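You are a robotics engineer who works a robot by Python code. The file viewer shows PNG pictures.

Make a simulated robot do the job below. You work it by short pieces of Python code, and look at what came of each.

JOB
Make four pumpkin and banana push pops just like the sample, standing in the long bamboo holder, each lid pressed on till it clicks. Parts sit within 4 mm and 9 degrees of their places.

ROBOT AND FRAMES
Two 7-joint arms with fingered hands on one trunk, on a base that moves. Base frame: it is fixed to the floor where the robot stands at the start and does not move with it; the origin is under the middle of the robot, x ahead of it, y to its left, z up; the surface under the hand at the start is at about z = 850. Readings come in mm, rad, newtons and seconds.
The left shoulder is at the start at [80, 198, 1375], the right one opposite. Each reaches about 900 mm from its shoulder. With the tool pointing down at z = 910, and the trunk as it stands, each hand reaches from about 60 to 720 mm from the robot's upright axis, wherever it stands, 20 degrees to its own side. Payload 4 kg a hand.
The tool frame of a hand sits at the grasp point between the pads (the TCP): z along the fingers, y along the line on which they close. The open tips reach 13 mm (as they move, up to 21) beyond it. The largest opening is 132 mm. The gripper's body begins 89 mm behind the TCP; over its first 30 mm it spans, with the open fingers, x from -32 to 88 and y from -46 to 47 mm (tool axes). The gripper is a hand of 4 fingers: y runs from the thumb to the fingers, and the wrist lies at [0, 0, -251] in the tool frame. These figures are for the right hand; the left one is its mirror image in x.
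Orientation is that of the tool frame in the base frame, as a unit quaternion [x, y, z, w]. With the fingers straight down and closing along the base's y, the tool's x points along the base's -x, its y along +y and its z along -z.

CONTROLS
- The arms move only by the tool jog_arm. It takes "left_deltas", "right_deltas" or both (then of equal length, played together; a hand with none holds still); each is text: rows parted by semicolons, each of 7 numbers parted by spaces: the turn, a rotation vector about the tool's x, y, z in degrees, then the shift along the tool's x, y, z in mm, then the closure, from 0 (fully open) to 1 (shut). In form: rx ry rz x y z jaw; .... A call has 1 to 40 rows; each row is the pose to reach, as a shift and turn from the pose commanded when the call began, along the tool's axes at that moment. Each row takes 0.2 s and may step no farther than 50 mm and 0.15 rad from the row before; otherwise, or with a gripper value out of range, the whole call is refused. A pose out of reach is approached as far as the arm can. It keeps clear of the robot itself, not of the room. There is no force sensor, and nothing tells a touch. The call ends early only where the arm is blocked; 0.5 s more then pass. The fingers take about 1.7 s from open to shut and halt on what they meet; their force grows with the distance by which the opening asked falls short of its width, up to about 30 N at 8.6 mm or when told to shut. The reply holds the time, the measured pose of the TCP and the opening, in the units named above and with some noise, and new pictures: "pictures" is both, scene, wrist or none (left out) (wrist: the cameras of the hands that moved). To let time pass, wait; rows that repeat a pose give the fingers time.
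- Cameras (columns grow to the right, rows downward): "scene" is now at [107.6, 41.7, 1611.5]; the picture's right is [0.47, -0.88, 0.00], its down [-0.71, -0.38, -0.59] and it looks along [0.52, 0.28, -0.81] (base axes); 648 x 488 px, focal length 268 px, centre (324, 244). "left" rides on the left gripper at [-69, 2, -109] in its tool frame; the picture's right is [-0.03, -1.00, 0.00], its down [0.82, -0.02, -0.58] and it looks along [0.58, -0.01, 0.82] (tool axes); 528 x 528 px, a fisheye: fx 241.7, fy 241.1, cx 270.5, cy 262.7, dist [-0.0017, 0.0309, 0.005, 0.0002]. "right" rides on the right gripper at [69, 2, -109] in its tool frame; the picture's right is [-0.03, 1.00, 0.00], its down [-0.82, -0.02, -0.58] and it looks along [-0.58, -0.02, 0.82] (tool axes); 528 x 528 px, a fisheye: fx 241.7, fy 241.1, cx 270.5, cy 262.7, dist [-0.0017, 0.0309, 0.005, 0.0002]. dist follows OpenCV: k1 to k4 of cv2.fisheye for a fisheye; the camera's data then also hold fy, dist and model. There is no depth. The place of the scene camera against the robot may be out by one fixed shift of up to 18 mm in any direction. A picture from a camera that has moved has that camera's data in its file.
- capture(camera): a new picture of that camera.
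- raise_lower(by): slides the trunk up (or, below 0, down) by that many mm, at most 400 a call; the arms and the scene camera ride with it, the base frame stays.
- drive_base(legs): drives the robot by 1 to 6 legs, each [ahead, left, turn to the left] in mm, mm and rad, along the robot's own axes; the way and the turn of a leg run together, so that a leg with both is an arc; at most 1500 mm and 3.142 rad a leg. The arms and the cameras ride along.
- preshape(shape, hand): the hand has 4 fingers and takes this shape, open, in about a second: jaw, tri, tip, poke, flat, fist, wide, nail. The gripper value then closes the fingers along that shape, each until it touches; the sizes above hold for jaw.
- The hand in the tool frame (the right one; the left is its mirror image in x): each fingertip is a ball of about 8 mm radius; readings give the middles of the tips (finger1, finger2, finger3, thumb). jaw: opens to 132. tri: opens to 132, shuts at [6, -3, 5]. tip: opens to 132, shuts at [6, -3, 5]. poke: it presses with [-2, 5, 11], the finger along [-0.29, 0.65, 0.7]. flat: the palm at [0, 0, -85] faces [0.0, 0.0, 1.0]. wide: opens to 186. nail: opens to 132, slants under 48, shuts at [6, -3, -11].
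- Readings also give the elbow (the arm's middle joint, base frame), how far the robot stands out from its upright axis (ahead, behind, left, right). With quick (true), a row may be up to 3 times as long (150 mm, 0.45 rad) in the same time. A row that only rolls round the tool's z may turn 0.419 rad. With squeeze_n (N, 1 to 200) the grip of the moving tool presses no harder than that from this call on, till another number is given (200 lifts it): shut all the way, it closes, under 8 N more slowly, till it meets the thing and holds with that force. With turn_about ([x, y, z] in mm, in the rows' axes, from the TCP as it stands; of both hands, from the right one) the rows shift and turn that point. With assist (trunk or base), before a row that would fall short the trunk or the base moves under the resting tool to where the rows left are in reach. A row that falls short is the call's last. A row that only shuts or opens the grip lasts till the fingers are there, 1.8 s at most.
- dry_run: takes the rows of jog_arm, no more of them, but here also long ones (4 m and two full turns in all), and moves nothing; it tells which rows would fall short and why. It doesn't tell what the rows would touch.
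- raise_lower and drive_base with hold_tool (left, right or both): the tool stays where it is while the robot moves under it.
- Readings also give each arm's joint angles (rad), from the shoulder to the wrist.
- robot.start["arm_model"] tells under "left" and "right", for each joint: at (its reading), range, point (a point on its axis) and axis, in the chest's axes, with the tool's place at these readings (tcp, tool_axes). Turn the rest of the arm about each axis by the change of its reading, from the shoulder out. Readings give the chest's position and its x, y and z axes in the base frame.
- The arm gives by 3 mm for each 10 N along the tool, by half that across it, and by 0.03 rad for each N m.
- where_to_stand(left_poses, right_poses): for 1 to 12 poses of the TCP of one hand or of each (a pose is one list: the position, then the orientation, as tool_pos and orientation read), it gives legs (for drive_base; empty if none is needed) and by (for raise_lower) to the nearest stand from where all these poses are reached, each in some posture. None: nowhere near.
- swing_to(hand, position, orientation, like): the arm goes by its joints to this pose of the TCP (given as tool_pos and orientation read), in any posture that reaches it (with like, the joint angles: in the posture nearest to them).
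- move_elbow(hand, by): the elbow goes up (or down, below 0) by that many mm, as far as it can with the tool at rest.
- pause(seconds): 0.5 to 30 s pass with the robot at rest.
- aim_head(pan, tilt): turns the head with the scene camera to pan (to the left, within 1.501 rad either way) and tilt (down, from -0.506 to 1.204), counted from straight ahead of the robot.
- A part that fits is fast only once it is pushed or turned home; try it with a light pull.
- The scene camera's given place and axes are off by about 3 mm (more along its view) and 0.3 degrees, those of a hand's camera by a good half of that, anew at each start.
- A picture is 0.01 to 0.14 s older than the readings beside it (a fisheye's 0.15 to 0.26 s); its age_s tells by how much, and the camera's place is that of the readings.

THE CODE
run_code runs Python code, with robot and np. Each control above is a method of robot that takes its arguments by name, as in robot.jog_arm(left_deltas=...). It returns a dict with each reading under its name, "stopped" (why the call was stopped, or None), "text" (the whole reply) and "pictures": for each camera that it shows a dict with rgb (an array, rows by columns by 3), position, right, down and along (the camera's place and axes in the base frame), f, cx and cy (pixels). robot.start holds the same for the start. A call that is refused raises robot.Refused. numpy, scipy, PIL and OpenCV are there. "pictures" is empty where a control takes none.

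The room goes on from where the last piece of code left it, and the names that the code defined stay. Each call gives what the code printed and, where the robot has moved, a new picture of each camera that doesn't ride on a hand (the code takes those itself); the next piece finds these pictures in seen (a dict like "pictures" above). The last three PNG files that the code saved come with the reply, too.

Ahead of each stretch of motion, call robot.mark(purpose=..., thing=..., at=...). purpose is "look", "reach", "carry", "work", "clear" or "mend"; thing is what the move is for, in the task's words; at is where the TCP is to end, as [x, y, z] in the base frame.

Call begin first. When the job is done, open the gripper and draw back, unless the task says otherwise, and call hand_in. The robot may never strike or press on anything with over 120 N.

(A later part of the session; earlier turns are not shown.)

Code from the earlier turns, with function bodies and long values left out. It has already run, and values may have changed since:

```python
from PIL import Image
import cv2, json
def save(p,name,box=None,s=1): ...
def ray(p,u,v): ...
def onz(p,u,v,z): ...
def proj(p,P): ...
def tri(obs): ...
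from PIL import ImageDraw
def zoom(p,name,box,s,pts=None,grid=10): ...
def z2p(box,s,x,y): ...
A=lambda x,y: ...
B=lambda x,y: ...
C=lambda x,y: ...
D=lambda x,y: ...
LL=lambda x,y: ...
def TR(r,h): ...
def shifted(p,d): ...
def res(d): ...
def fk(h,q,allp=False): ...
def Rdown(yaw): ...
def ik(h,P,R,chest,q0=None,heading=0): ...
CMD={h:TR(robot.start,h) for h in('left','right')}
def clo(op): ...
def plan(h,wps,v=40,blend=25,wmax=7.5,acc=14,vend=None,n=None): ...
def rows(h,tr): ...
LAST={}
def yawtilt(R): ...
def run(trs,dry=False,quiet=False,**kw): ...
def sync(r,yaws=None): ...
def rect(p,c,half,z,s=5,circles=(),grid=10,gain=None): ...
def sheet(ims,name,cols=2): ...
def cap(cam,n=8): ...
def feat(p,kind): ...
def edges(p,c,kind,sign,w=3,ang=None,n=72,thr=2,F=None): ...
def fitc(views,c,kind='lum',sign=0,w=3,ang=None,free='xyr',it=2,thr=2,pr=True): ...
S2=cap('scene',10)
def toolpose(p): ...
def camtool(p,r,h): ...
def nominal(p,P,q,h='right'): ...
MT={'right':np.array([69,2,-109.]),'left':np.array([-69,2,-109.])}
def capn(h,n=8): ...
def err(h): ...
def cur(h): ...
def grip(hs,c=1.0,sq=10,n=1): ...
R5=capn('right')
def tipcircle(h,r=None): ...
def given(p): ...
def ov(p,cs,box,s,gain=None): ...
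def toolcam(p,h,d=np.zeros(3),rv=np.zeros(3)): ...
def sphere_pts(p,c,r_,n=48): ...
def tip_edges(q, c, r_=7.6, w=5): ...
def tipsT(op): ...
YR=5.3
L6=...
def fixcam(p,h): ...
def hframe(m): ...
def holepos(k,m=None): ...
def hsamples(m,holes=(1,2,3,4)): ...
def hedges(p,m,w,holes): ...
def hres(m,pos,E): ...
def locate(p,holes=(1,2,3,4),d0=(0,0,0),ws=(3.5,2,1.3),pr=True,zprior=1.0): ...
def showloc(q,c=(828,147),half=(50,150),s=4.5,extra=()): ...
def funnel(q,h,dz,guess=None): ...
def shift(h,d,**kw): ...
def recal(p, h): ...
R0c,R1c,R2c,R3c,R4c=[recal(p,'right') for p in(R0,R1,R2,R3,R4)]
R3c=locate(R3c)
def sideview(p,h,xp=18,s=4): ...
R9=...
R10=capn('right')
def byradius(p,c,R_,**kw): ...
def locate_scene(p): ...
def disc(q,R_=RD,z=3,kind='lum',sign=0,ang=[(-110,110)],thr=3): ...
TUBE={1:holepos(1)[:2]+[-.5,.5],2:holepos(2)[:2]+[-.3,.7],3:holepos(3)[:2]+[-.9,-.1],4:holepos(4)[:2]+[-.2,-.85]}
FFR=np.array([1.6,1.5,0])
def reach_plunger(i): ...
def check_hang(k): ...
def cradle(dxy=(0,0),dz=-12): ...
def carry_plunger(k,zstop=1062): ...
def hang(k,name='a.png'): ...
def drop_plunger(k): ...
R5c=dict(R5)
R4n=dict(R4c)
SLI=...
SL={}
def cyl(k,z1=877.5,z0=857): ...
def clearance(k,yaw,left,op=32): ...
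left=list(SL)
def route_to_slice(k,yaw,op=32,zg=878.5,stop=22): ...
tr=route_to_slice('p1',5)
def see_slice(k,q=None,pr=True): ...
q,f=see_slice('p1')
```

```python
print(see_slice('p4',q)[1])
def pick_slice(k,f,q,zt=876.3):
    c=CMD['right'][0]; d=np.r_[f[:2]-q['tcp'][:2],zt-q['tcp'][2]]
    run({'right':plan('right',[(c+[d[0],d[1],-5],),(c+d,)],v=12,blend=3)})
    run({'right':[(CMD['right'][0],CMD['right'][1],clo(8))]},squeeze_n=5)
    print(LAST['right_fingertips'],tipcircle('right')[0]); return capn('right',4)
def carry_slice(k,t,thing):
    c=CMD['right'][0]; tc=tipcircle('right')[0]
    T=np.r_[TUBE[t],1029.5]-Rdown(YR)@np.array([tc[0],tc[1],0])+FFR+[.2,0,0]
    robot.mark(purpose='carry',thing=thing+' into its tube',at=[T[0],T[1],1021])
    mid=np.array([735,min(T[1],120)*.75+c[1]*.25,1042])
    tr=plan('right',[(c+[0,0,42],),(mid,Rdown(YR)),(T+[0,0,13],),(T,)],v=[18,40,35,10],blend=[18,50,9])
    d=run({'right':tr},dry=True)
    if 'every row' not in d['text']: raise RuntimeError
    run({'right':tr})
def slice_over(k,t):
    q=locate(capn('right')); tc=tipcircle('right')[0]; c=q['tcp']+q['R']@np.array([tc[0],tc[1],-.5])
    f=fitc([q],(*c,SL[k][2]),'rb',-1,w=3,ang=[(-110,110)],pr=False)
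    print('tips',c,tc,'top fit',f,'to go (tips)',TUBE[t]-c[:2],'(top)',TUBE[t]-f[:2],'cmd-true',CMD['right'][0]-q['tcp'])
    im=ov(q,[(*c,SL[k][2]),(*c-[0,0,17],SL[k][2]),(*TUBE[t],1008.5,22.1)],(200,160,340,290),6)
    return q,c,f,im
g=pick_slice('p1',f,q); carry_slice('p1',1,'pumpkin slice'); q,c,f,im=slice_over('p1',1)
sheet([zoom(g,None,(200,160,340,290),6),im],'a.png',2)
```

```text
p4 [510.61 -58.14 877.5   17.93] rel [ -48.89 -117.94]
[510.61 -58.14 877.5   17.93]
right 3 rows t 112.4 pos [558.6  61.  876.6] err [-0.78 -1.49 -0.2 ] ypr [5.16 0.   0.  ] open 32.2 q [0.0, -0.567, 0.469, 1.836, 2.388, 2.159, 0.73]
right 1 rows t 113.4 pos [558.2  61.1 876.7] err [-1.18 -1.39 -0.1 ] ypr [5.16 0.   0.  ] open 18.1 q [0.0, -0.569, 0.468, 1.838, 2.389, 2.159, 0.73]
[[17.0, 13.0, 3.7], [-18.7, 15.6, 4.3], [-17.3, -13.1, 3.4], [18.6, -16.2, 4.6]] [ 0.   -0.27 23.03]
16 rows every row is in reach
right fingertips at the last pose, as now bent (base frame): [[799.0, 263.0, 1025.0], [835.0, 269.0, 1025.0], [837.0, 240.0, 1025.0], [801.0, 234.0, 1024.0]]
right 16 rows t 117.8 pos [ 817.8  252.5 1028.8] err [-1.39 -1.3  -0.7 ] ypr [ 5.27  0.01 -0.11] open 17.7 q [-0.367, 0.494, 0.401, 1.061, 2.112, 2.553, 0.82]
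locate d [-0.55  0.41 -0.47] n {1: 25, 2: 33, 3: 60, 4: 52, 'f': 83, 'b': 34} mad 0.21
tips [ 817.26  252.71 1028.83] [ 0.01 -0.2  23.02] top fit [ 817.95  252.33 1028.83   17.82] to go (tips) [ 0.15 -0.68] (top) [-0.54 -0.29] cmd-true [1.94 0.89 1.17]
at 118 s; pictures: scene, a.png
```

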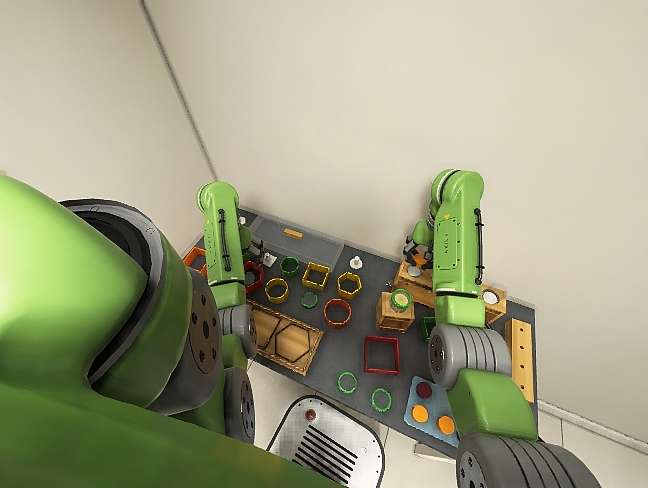

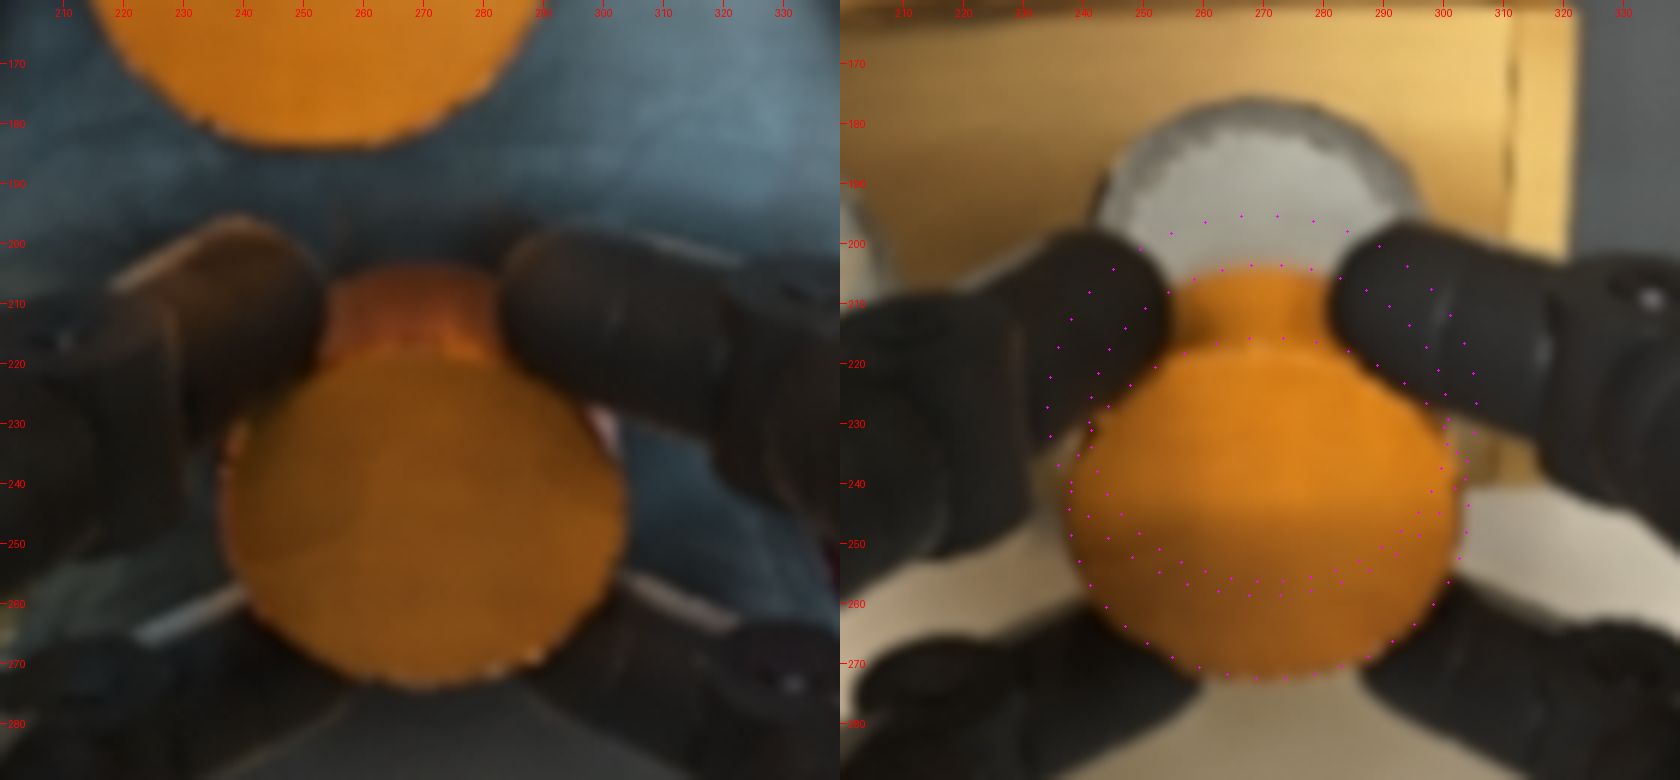

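```python
def insert_slice(k,t,q,c,f,thing):
    e=TUBE[t]-(c[:2]+f[:2])/2; d=np.r_[e,1021.2-q['tcp'][2]]; cc=CMD['right'][0]
    run({'right':plan('right',[(cc+[d[0],d[1],-1.5],),(cc+d,)],v=4,blend=0,acc=4)})
    q2,c2,f2,im=slice_over(k,t)
    rel1=q['R'].T@(f[:3]-q['tcp']); rel2=q2['R'].T@(f2[:3]-q2['tcp']); print('in-hand change',rel2-rel1,f2[3]-f[3])
    if np.linalg.norm((rel2-rel1)[:2])>1.0 or np.linalg.norm(TUBE[t]-(c2[:2]+f2[:2])/2)>1.8:
        im.save('a.png'); raise RuntimeError('check')
    robot.mark(purpose='clear',thing=thing,at=list(cur('right')))
    run({'right':[(CMD['right'][0],CMD['right'][1],clo(36))]})
    q3=locate(capn('right'),holes=[j for j in(1,2,3,4) if j!=t])
    z=976.5 if k[0]=='p' else 993.5
    f3=fitc([q3],(*TUBE[t],z,SL[k][2]),'rb',-1,w=3,ang=[(-110,110)],pr=False); print('seated',f3,f3[:2]-TUBE[t])
    sheet([im,ov(q3,[(*TUBE[t],z,SL[k][2]),(*TUBE[t],1008.5,22.1)],(200,160,340,290),6)],'a.png',2)
    return q3
q3=insert_slice('p1',1,q,c,f,'pumpkin slice')
```

```text
right 3 rows t 118.7 pos [ 816.5  251.5 1022.2] err [-2.5  -1.81 -0.17] ypr [ 5.27  0.12 -0.11] open 17.7 q [-0.367, 0.49, 0.384, 1.07, 2.131, 2.531, 0.838]
locate d [-0.01  0.09  1.43] n {1: 22, 2: 30, 3: 56, 4: 50, 'f': 84, 'b': 29} mad 0.21
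tips [ 816.21  250.82 1024.13] [ 0.35 -0.74 23.3 ] top fit [ 817.32  250.84 1024.13   17.95] to go (tips) [1.2  1.21] (top) [0.09 1.2 ] cmd-true [ 2.51  1.72 -1.26]
in-hand change [-0.12 -0.18 -0.  ] 0.12475250958651074
right 1 rows t 119.7 pos [ 816.5  251.5 1022.5] err [-2.5  -1.81  0.13] ypr [ 5.27  0.01 -0.11] open 36.6 q [-0.367, 0.49, 0.384, 1.07, 2.131, 2.531, 0.838]
locate d [-0.31  0.58  0.13] n {2: 28, 3: 55, 4: 50, 'f': 84, 'b': 38} mad 0.20
seated [820.05 252.34 976.5   18.64] [2.64 0.3 ]
at 120 s; pictures: scene, a.png
```

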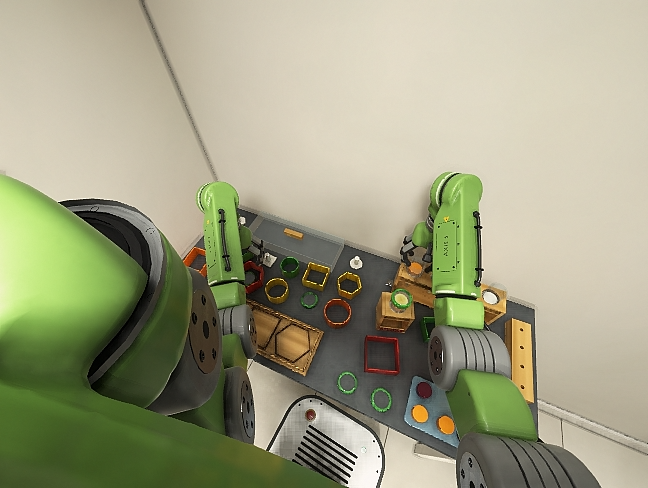

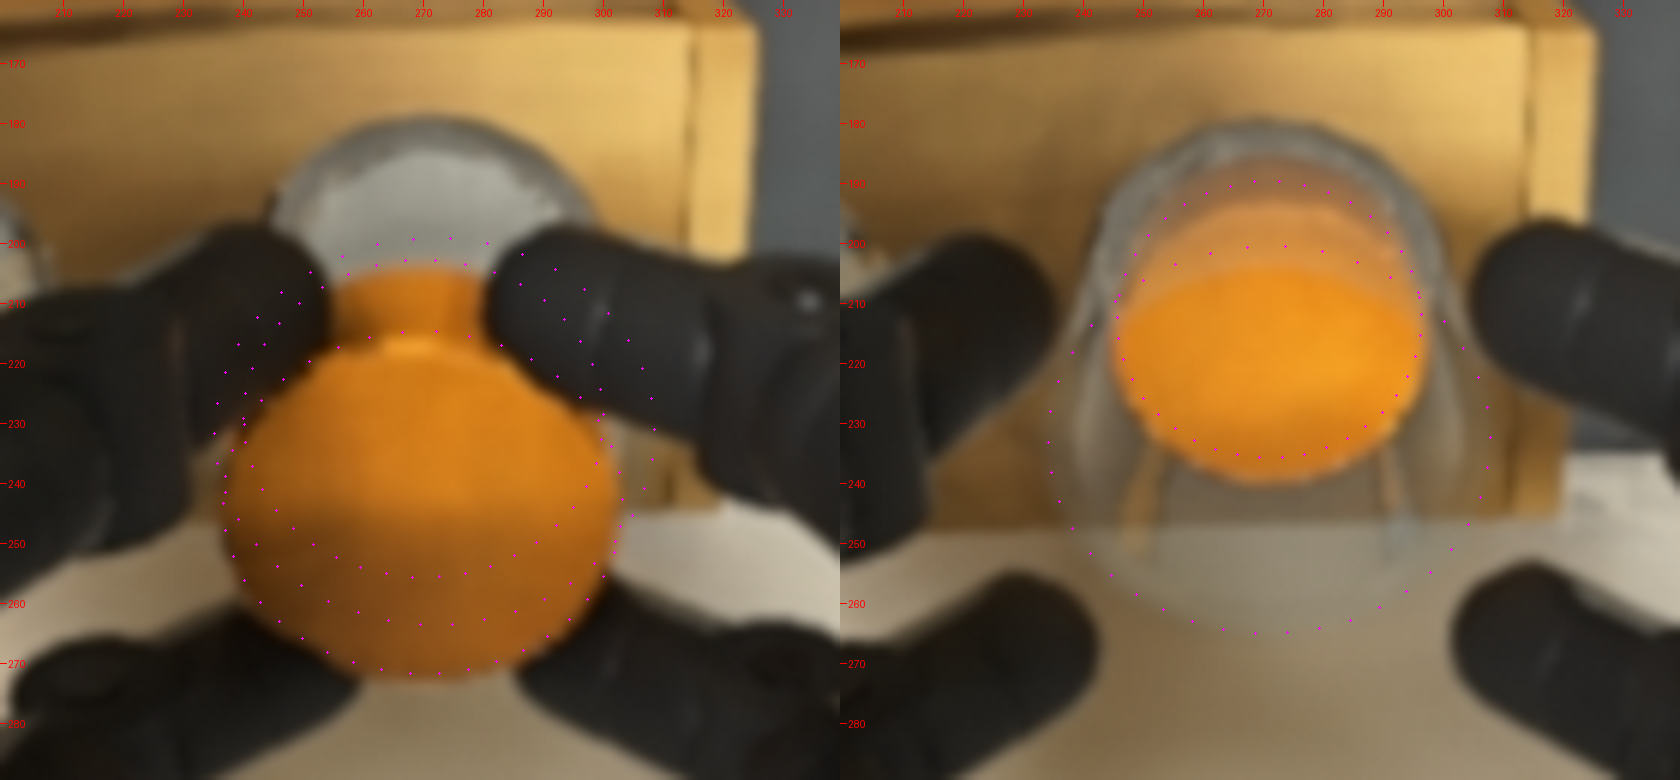

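```python
L6l=locate(L6,pr=False)
X,e=tri([(L6l,*z2p((100,50),6,1315-960,318)),(S2,402.6,297.3)]); print('lid top',X,e)
lid=fitc([L6l],(*X,25.5),'green',-1,w=3,ang=[(-170,-10)]); 
for z in(1010,1014): print(z,fitc([L6l],(*onz(L6l,*z2p((100,50),6,1315-960,318),z),20.5),'green',1,w=3,pr=False))
def side_rect(p,C,half=45,z0=950,z1=1025,s=9):
    v=np.r_[C[:2]-p['position'][:2],0]; v/=np.linalg.norm(v); u=np.array([v[1],-v[0],0])
    us=np.arange(-half,half,1/s); zs=np.arange(z1,z0,-1/s); Z,U=np.meshgrid(zs,us,indexing='ij')
    out=[]
    # surface of a cylinder of radius 18 (near side) inside, axis plane outside
    dep=-np.sqrt(np.clip(18**2-U**2,0,None))
    P=np.r_[C[:2],0]+U[...,None]*u+dep[...,None]*v; P[...,2]=Z
    uv=proj(p,P).astype(np.float32); im=Image.fromarray(cv2.remap(p['rgb'],uv[...,0],uv[...,1],cv2.INTER_CUBIC)); d=ImageDraw.Draw(im)
    for z in range(z0,z1,5): d.line([0,(z1-z)*s,12,(z1-z)*s],fill='red'); d.text((14,(z1-z)*s-5),str(z),fill='red'); d.line([im.width/2-4,(z1-z)*s,im.width/2+4,(z1-z)*s],fill='cyan')
    return im
SAMPLE=X
sheet([side_rect(p,X,s=7) for p in(R4n,R5c,R2c)],'a.png',3)
```

```text
lid top [ 693.5   257.05 1006.32] [array([-0.3,  0.2]), array([-0.1,  0. ])]
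fit [ 693.72  255.1  1006.32   26.44] n 33 mad 0.11
1010 [ 693.94  256.25 1010.     20.81]
1014 [ 694.02  258.15 1014.     20.32]
at 120 s; pictures: a.png
```

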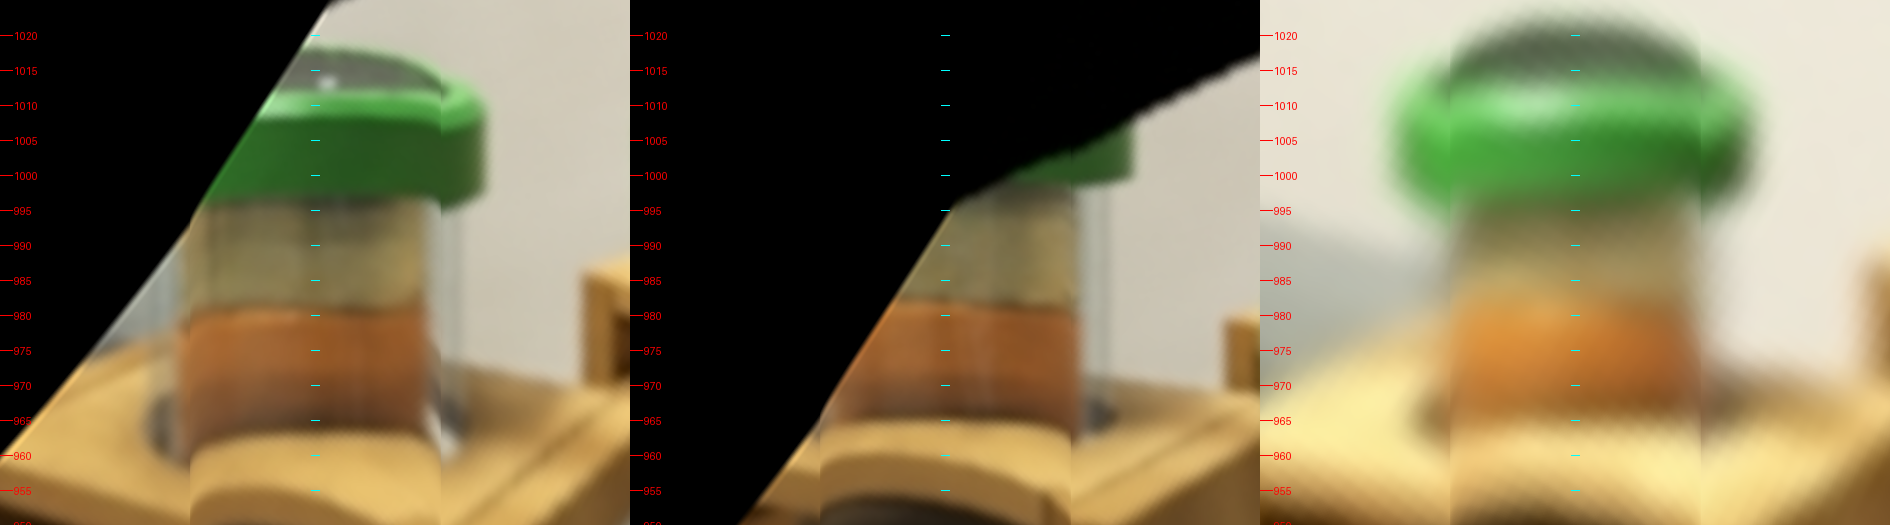

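```python
ZS={'p':980.5,'b':997.5}
def insert_slice(k,t,q,c,f,thing):
    e=TUBE[t]-(c[:2]+f[:2])/2; d=np.r_[e*.8,1020.8-q['tcp'][2]]; cc=CMD['right'][0]
    if np.linalg.norm(e)>3: raise RuntimeError('far')
    run({'right':plan('right',[(cc+[d[0],d[1],-1.5],),(cc+d,)],v=4,blend=0,acc=4)})
    q2,c2,f2,im=slice_over(k,t)
    rel1=q['R'].T@(f[:3]-q['tcp']); rel2=q2['R'].T@(f2[:3]-q2['tcp']); print('in-hand change',rel2-rel1,f2[3]-f[3])
    if np.linalg.norm((rel2-rel1)[:2])>1.0 or np.linalg.norm(TUBE[t]-(c2[:2]+f2[:2])/2)>1.8:
        im.save('a.png'); raise RuntimeError('check')
    robot.mark(purpose='clear',thing=thing,at=list(cur('right')))
    run({'right':[(CMD['right'][0],CMD['right'][1],clo(34))]})
    q3=locate(capn('right'),holes=[j for j in(1,2,3,4) if j!=t])
    z=ZS[k[0]]
    f3=fitc([q3],(*TUBE[t],z,SL[k][2]),'rb',-1,w=3,ang=[(-110,110)],pr=False); print('seated',f3,f3[:2]-TUBE[t])
    sheet([im,ov(q3,[(*TUBE[t],z,SL[k][2]),(*TUBE[t],1008.5,22.1)],(200,160,340,290),6)],'a.png',2)
    return q3
def do_slice(k,t,yaw=5.,op=32,bias=(0,0)):
    thing='pumpkin slice' if k[0]=='p' else 'banana slice'
    robot.mark(purpose='reach',thing=thing,at=[*SL[k][:2],876.5])
    tr=route_to_slice(k,yaw,op); d=run({'right':tr},dry=True)
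    if 'every row' not in d['text']: raise RuntimeError
    run({'right':tr}); q,f=see_slice(k)
    if np.linalg.norm(f[:2]-q['tcp'][:2])>4 or abs(f[3]-SL[k][2])>1: save(q,'a.png',s=2); raise RuntimeError('slice')
    f[:2]+=np.array(bias)+[.4,0]
    g=pick_slice(k,f,q); zoom(g,'b.png',(170,130,370,300),4)
    tc=tipcircle('right')[0]
    if abs(tc[2]-SL[k][2]-5.2)>1.3: raise RuntimeError('grip')
    carry_slice(k,t,thing); q,c,f,im=slice_over(k,t); im.save('a.png')
    if np.linalg.norm(c[:2]-f[:2])>2 or abs(f[3]-SL[k][2])>.8: raise RuntimeError('pose in hand')
    return insert_slice(k,t,q,c,f,thing)
SL['p2'][2]=SL['p3'][2]=18.05
q3=do_slice('p2',2)
```

```text
15 rows every row is in reach
right fingertips at the last pose, as now bent (base frame): [[477.0, 135.0, 895.0], [513.0, 138.0, 895.0], [517.0, 86.0, 895.0], [481.0, 83.0, 895.0]]
right 15 rows t 123.9 pos [496.  111.1 898.8] err [-2.48 -1.13 -1.7 ] ypr [5.27 0.   0.  ] open 32.2 q [-0.279, -0.642, 0.293, 2.142, 2.332, 2.248, 0.953]
p2 [495.61 110.34 877.5   17.87] rel [-0.39 -0.76]
right 3 rows t 124.9 pos [497.7 109.4 877.7] err [-0.78 -2.07 -0.3 ] ypr [5.27 0.   0.  ] open 32.2 q [-0.272, -0.614, 0.239, 2.1, 2.4, 2.138, 1.014]
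right 1 rows t 126.0 pos [497.7 109.3 877.8] err [-0.78 -2.17 -0.2 ] ypr [5.27 0.   0.  ] open 18.3 q [-0.272, -0.616, 0.239, 2.101, 2.4, 2.138, 1.014]
[[18.1, 14.7, 4.8], [-17.5, 15.7, 4.4], [-17.8, -14.0, 3.8], [19.3, -15.7, 5.3]] [ 0.67 -0.3  23.59]
16 rows every row is in reach
right fingertips at the last pose, as now bent (base frame): [[806.0, 195.0, 1025.0], [842.0, 199.0, 1025.0], [845.0, 170.0, 1025.0], [808.0, 165.0, 1024.0]]
right 16 rows t 130.4 pos [ 825.3  181.9 1029.3] err [-1.35 -2.5  -0.2 ] ypr [5.16 0.   0.  ] open 19.0 q [-0.237, 0.431, 0.443, 1.107, 2.063, 2.615, 0.641]
locate d [-0.08  1.3  -0.72] n {1: 27, 2: 26, 3: 39, 4: 60, 'f': 84, 'b': 17} mad 0.24
tips [ 824.57  182.85 1029.08] [ 0.67 -0.3  23.59] top fit [ 824.69  182.91 1029.08   17.61] to go (tips) [-0.37 -0.3 ] (top) [-0.49 -0.37] cmd-true [1.43 1.2  0.92]
right 3 rows t 131.5 pos [ 823.7  181.8 1021.8] err [-2.6  -2.33  0.08] ypr [5.16 0.   0.  ] open 19.1 q [-0.236, 0.431, 0.419, 1.121, 2.089, 2.583, 0.667]
locate d [ 0.01  1.19 -1.32] n {1: 24, 2: 19, 3: 33, 4: 60, 'f': 84, 'b': 18} mad 0.22
tips [ 823.24  182.88 1020.98] [ 0.47 -0.07 23.44] top fit [ 823.3   182.54 1020.98   17.68] to go (tips) [ 0.96 -0.33] (top) [0.91 0.  ] cmd-true [2.59 1.15 1.23]
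in-hand change [-0.09 -0.16  0.  ] 0.07184041194821589
right 1 rows t 133.0 pos [ 824.8  182.3 1020. ] err [-1.5  -1.83 -1.72] ypr [ 5.27  0.01 -0.11] open 35.8 q [-0.236, 0.431, 0.417, 1.121, 2.089, 2.583, 0.667]
locate d [-0.76  0.56  0.74] n {1: 25, 3: 29, 4: 60, 'f': 84, 'b': 31} mad 0.22
seated [824.42 181.83 980.5   18.02] [ 0.21 -0.71]
at 133 s; pictures: scene, b.png, a.png
```

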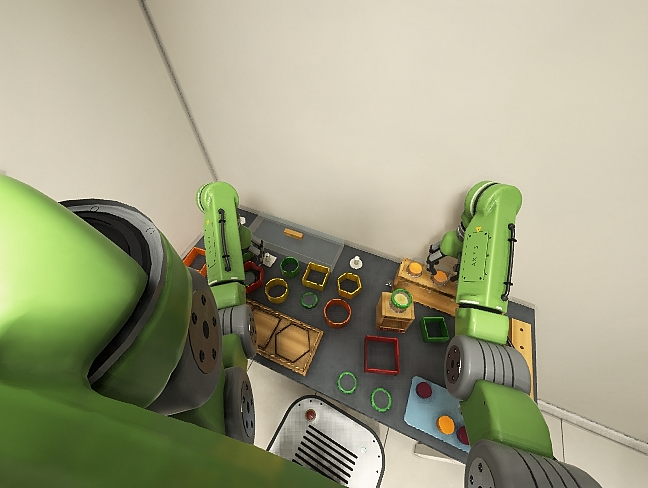

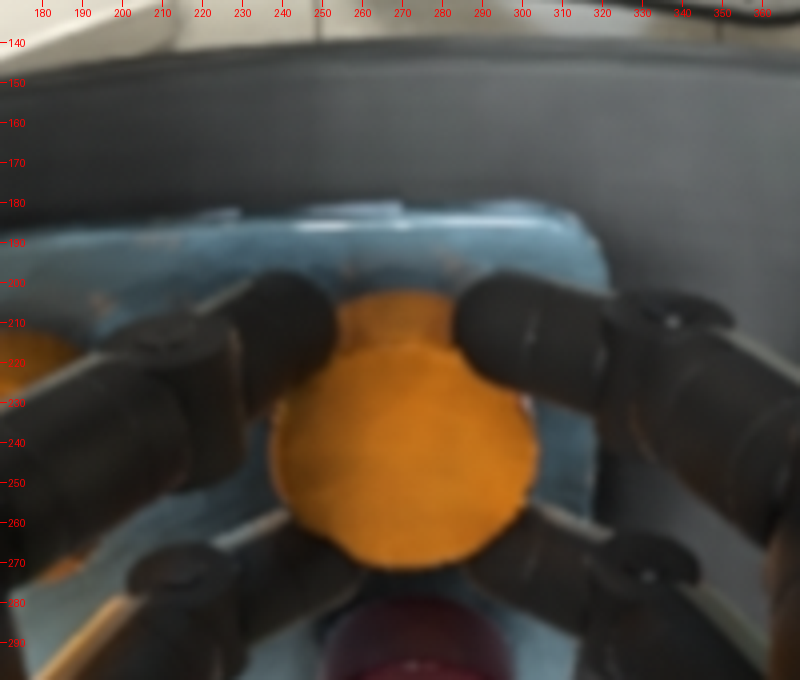

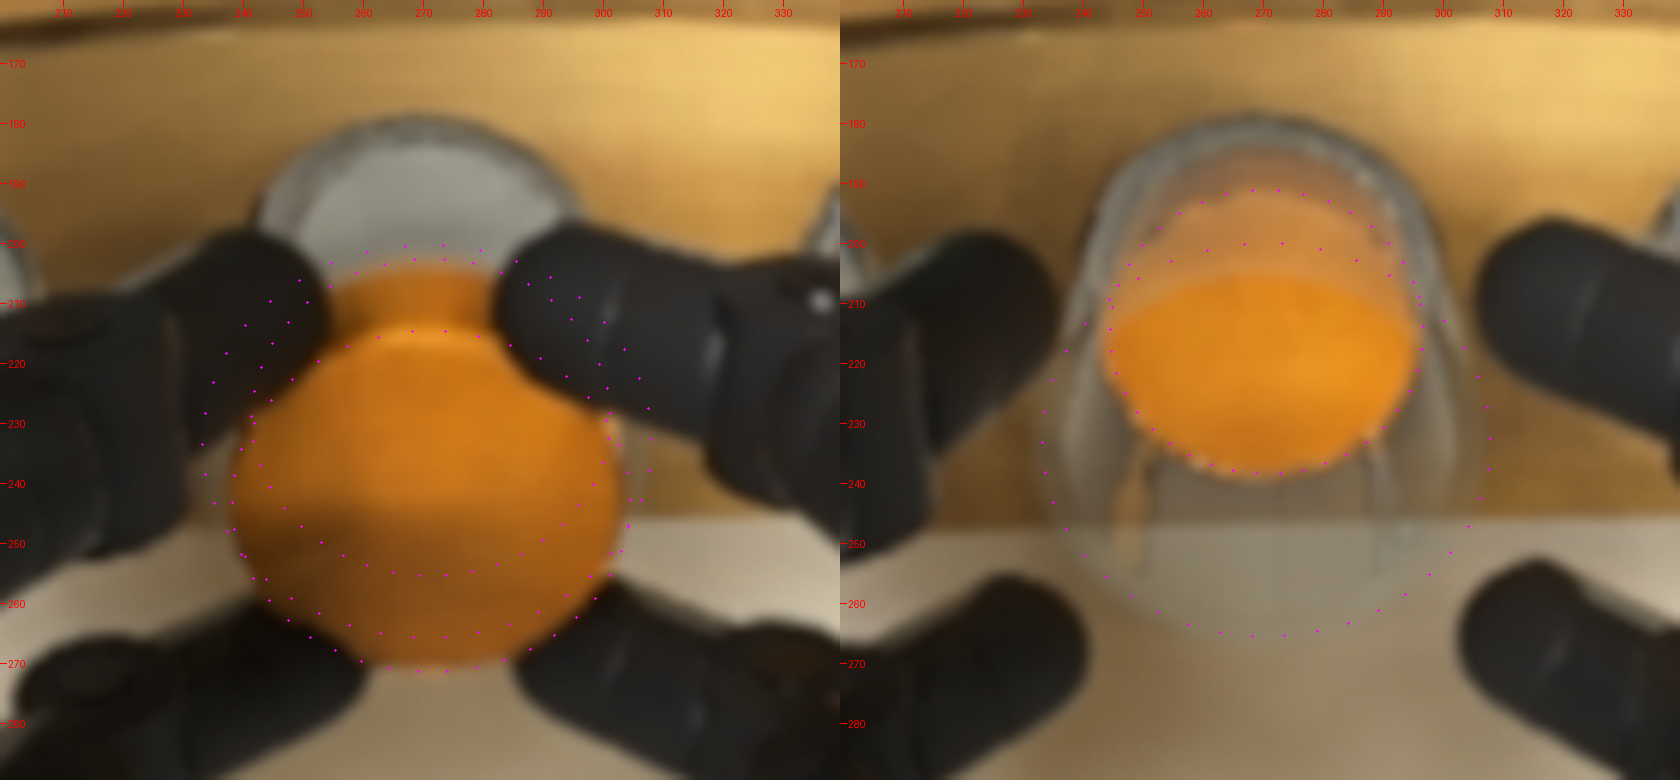

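```python
left=['p3','p4','b1','b2','b3','b4','beet1','beet2']
print([(y,round(float(clearance('p3',y,left,30)),1)) for y in(0,2,4,6,8,60,75,90,-75,-90)])
print([(y,round(float(clearance('p4',y,left[1:],30)),1)) for y in(6,8,10,12,14,-45,-50,-55,-60,-70,-80)])
FFR=np.array([2.0,1.4,0])
q3=do_slice('p3',3,yaw=3,op=30,bias=(0,.8))
```

```text
[(0, -0.6), (2, 0.3), (4, 0.4), (6, -0.5), (8, -1.3), (60, -3.8), (75, 3.0), (90, 10.4), (-75, 6.1), (-90, 10.4)]
[(6, -0.5), (8, 0.4), (10, 1.3), (12, 2.1), (14, 1.1), (-45, -1.9), (-50, 0.5), (-55, 2.1), (-60, 3.0), (-70, 6.2), (-80, 10.9)]
14 rows every row is in reach
right fingertips at the last pose, as now bent (base frame): [[486.0, 73.0, 895.0], [522.0, 75.0, 895.0], [525.0, 23.0, 895.0], [488.0, 23.0, 895.0]]
right 14 rows t 136.8 pos [504.6  49.1 899.5] err [-2.25 -1.56 -1.  ] ypr [ 3.09 -0.11 -0.12] open 30.3 q [0.063, -0.649, 0.318, 2.121, 2.34, 2.238, 0.654]
p3 [503.9   48.96 877.5   18.18] rel [-0.7  -0.14]
right 3 rows t 137.7 pos [506.7  50.2 877.1] err [ 0.16 -1.12 -0.2 ] ypr [ 3.09  0.   -0.11] open 30.3 q [0.059, -0.625, 0.264, 2.08, 2.405, 2.129, 0.724]
right 1 rows t 138.6 pos [505.9  49.7 878.7] err [-0.64 -1.62  1.4 ] ypr [ 3.09 -0.11 -0.12] open 18.2 q [0.061, -0.625, 0.264, 2.082, 2.407, 2.129, 0.724]
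[[17.6, 15.3, 3.7], [-18.2, 13.0, 4.1], [-17.9, -16.6, 4.9], [19.0, -14.2, 4.1]] [ 0.13 -0.97 23.46]
15 rows every row is in reach
right fingertips at the last pose, as now bent (base frame): [[812.0, 127.0, 1025.0], [848.0, 128.0, 1025.0], [850.0, 98.0, 1024.0], [813.0, 98.0, 1025.0]]
right 15 rows t 142.1 pos [ 830.9  113.9 1027.7] err [-1.53 -0.53 -1.8 ] ypr [ 5.04 -0.01  0.11] open 18.1 q [-0.099, 0.389, 0.49, 1.107, 2.059, 2.625, 0.501]
locate d [-0.59  0.19  1.7 ] n {1: 38, 2: 26, 3: 26, 4: 39, 'f': 84, 'b': 19} mad 0.29
tips [ 829.8   113.66 1029.9 ] [ 0.54 -0.38 23.26] top fit [ 830.06  113.6  1029.9    17.83] to go (tips) [ 0.39 -1.6 ] (top) [ 0.14 -1.54] cmd-true [2.13 0.34 0.1 ]
right 4 rows t 143.4 pos [ 831.9  111.4 1020.7] err [-0.74 -1.77 -0.2 ] ypr [ 5.04 -0.23  0.1 ] open 18.2 q [-0.096, 0.396, 0.459, 1.119, 2.089, 2.587, 0.527]
locate d [-0.24  1.32  1.01] n {1: 38, 2: 24, 3: 21, 4: 37, 'f': 84, 'b': 17} mad 0.29
tips [ 830.87  112.62 1022.21] [ 0.8  -0.03 23.06] top fit [ 831.18  112.17 1022.21   17.86] to go (tips) [-0.67 -0.56] (top) [-0.98 -0.11] cmd-true [ 0.98  0.45 -0.81]
in-hand change [ 0.24 -0.04  0.  ] 0.026534161581981408
right 1 rows t 144.9 pos [ 831.6  111.5 1020.3] err [-1.04 -1.67 -0.6 ] ypr [ 5.04 -0.12  0.11] open 34.5 q [-0.096, 0.394, 0.457, 1.121, 2.091, 2.587, 0.529]
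locate d [-0.03  1.07 -0.42] n {1: 37, 2: 24, 4: 33, 'f': 84, 'b': 32} mad 0.13
seated [829.77 112.28 980.5   18.  ] [-0.42  0.22]
at 145 s; pictures: scene, b.png, a.png
```

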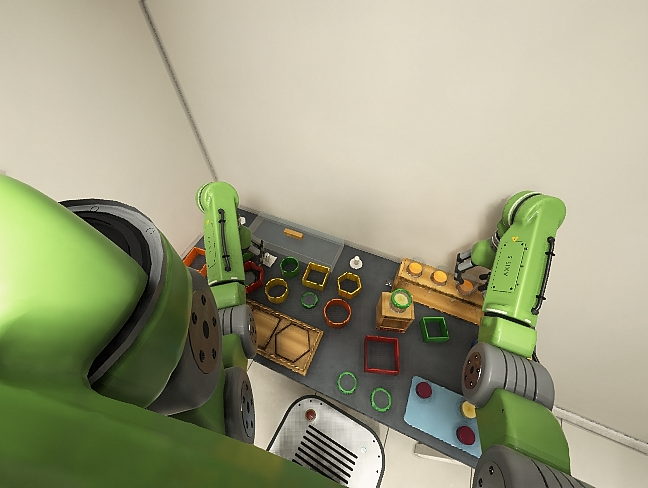

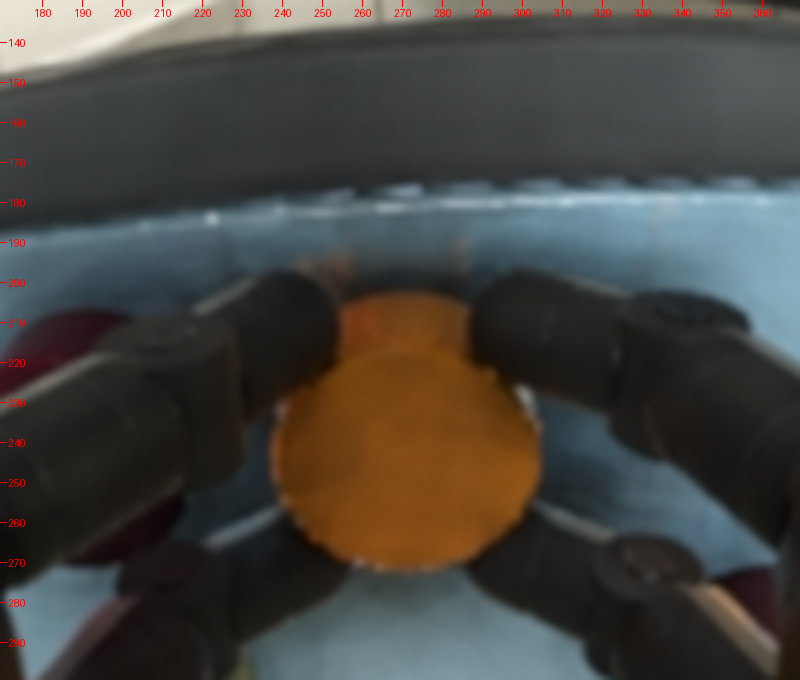

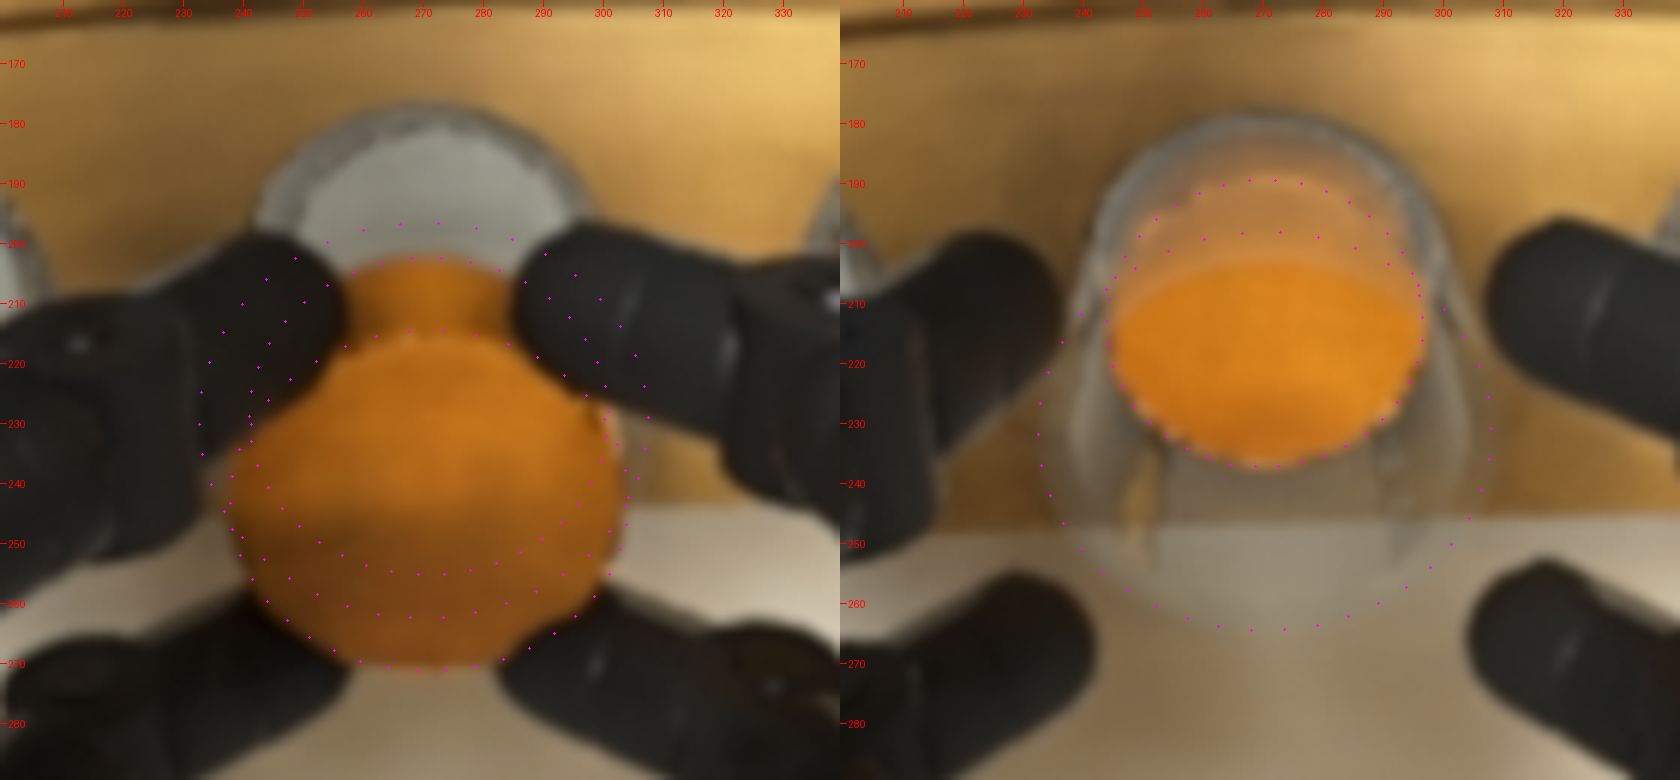

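```python
q3=do_slice('p4',4,yaw=12,op=30,bias=(0,.4))
```

```text
14 rows every row is in reach
right fingertips at the last pose, as now bent (base frame): [[486.0, -38.0, 895.0], [521.0, -30.0, 895.0], [532.0, -79.0, 895.0], [497.0, -87.0, 895.0]]
right 14 rows t 148.1 pos [509.6 -58.6 899.1] err [-1.11 -1.68 -1.4 ] ypr [11.93  0.01 -0.11] open 31.1 q [0.567, -0.672, 0.579, 1.862, 2.36, 2.208, 0.016]
p4 [506.24 -58.69 877.5   17.57] rel [-3.36 -0.09]
right 3 rows t 149.1 pos [505.6 -57.7 878. ] err [-2.16 -1.1   0.3 ] ypr [11.93  0.02 -0.23] open 31.1 q [0.574, -0.651, 0.518, 1.841, 2.417, 2.108, 0.07]
right 1 rows t 150.0 pos [505.9 -59.5 877.9] err [-1.86 -2.9   0.2 ] ypr [11.93  0.02 -0.23] open 20.1 q [0.574, -0.651, 0.517, 1.841, 2.419, 2.105, 0.07]
[[18.5, 14.4, 3.7], [-17.7, 15.8, 3.7], [-17.9, -14.5, 3.9], [19.1, -16.3, 4.1]] [ 0.58 -0.4  23.83]
16 rows every row is in reach
right fingertips at the last pose, as now bent (base frame): [[820.0, 54.0, 1025.0], [855.0, 59.0, 1025.0], [858.0, 29.0, 1025.0], [821.0, 24.0, 1025.0]]
right 16 rows t 153.7 pos [ 840.5   41.1 1027.8] err [ 0.27 -2.37 -1.7 ] ypr [ 5.04 -0.11 -0.12] open 18.0 q [0.038, 0.412, 0.476, 1.08, 2.093, 2.58, 0.396]
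locate d [-1.26  1.5   3.21] n {1: 34, 2: 37, 3: 25, 4: 29, 'f': 84, 'b': 38} mad 0.23
tips [ 838.17   42.43 1031.51] [ 1.08 -0.08 23.46] top fit [ 837.87   42.31 1031.51   17.41] to go (tips) [-0.68 -0.81] (top) [-0.38 -0.7 ] cmd-true [ 0.99  0.87 -1.51]
right 4 rows t 155.0 pos [ 839.    41.8 1019.5] err [-0.81 -1.07  0.21] ypr [ 5.16 -0.34 -0.13] open 19.0 q [0.04, 0.415, 0.443, 1.094, 2.128, 2.538, 0.429]
locate d [-0.34  0.28  0.81] n {1: 38, 2: 38, 3: 24, 4: 24, 'f': 84, 'b': 41} mad 0.27
tips [ 838.43   40.83 1020.81] [ 0.34 -1.23 23.34] top fit [ 838.17   41.43 1020.81   17.52] to go (tips) [-0.94  0.79] (top) [-0.68  0.19] cmd-true [ 1.15  0.79 -1.02]
in-hand change [-0.85 -0.44 -0.  ] 0.11179199587996891
right 1 rows t 156.5 pos [ 840.    41.3 1019.6] err [ 0.19 -1.57  0.31] ypr [ 5.16 -0.23  0.1 ] open 37.5 q [0.042, 0.417, 0.445, 1.091, 2.129, 2.539, 0.426]
locate d [-0.57  0.08  2.02] n {1: 32, 2: 38, 3: 24, 'f': 84, 'b': 49} mad 0.28
seated [839.5   45.34 980.5   18.22] [2.01 3.72]
at 156 s; pictures: scene, b.png, a.png
```

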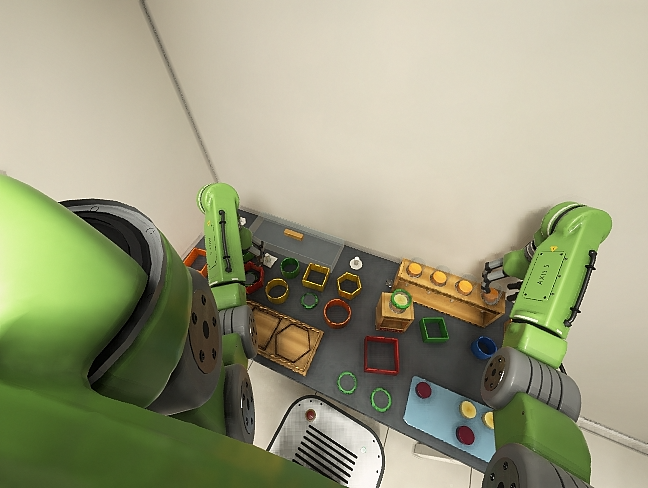

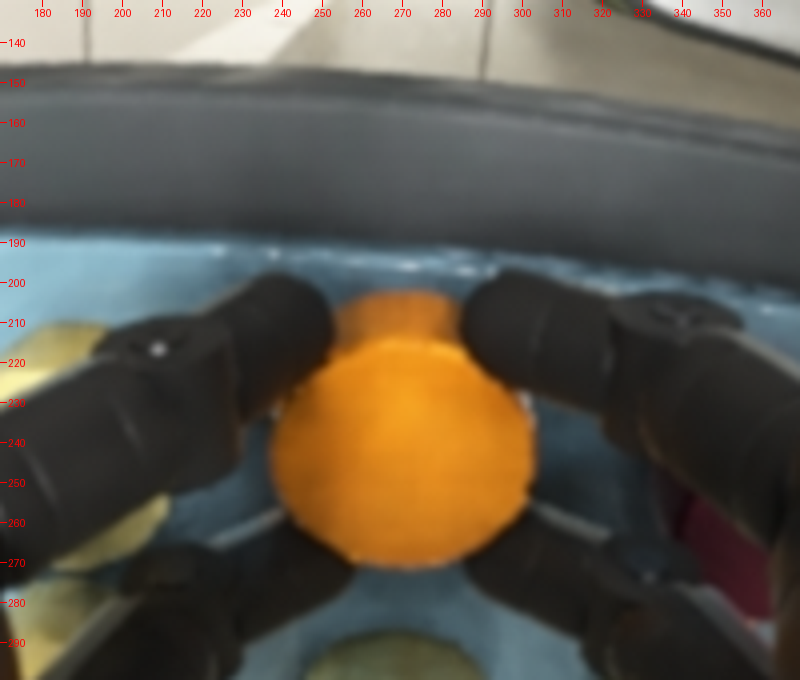

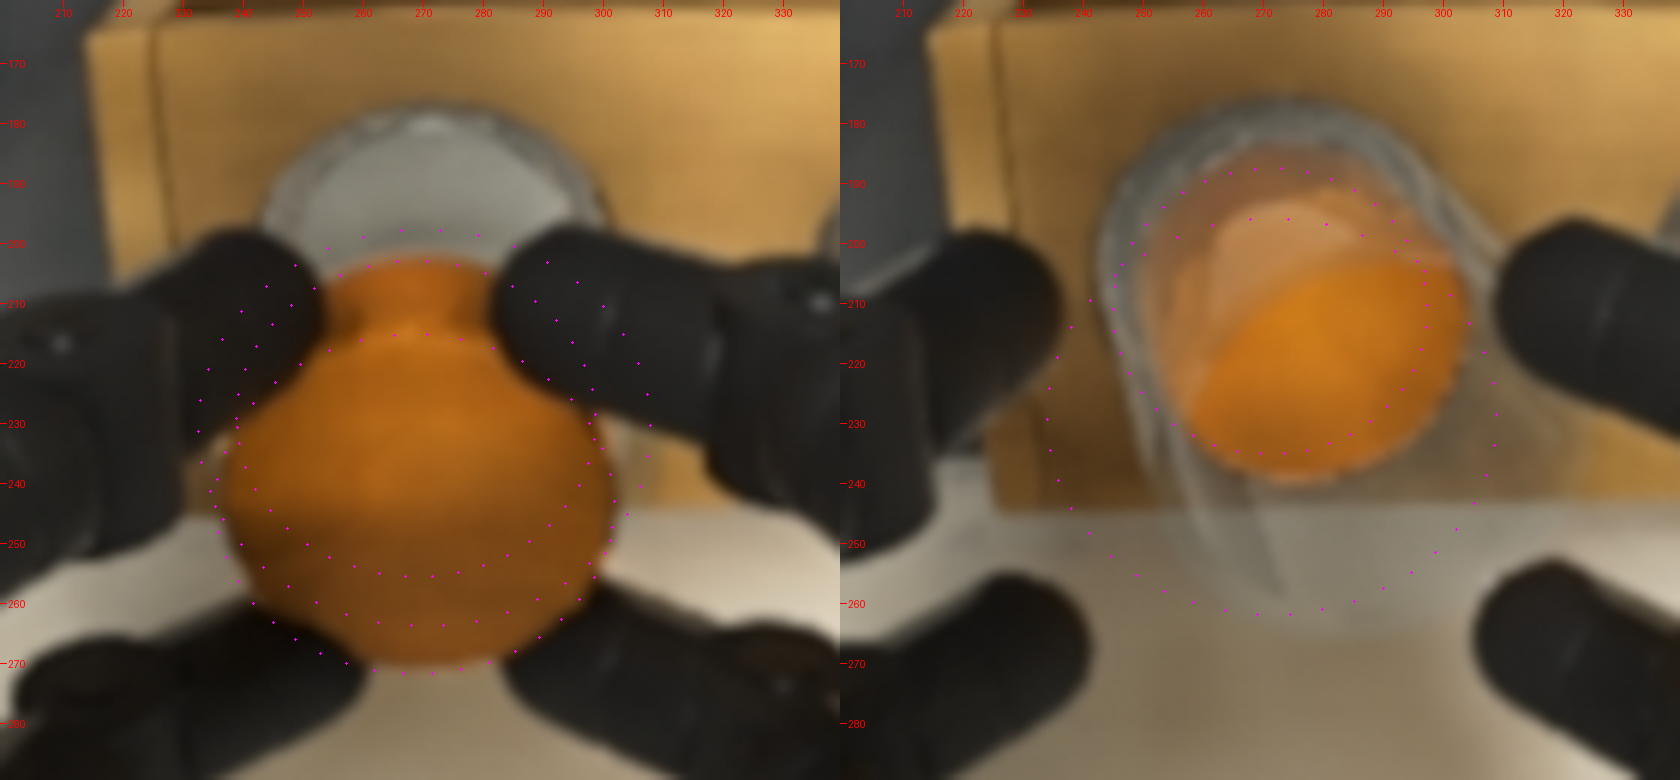

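```python
q=locate(capn('right',12),holes=(1,2,3)); S=cap('scene',12); print(LAST['right_fingertips'],q['tcp'])
sheet([ov(q,[],(220,160,345,290),8,(40,170)),zoom(S,None,(450,250,530,320),12)],'a.png',2)
sheet([rect(q,TUBE[4],45,1008.5,9,gain=(40,170)),rect(q,TUBE[4],45,966,9,gain=(40,190))],'b.png',2)
```

```text
locate d [-0.55  0.07  2.02] n {1: 32, 2: 38, 3: 24, 'f': 84, 'b': 50} mad 0.27
[[18.1, 29.9, 5.1], [-17.9, 29.3, 5.7], [-17.7, -24.7, 5.2], [18.7, -25.5, 5.4]] [ 839.45   41.37 1021.62]
at 156 s; pictures: a.png, b.png
```

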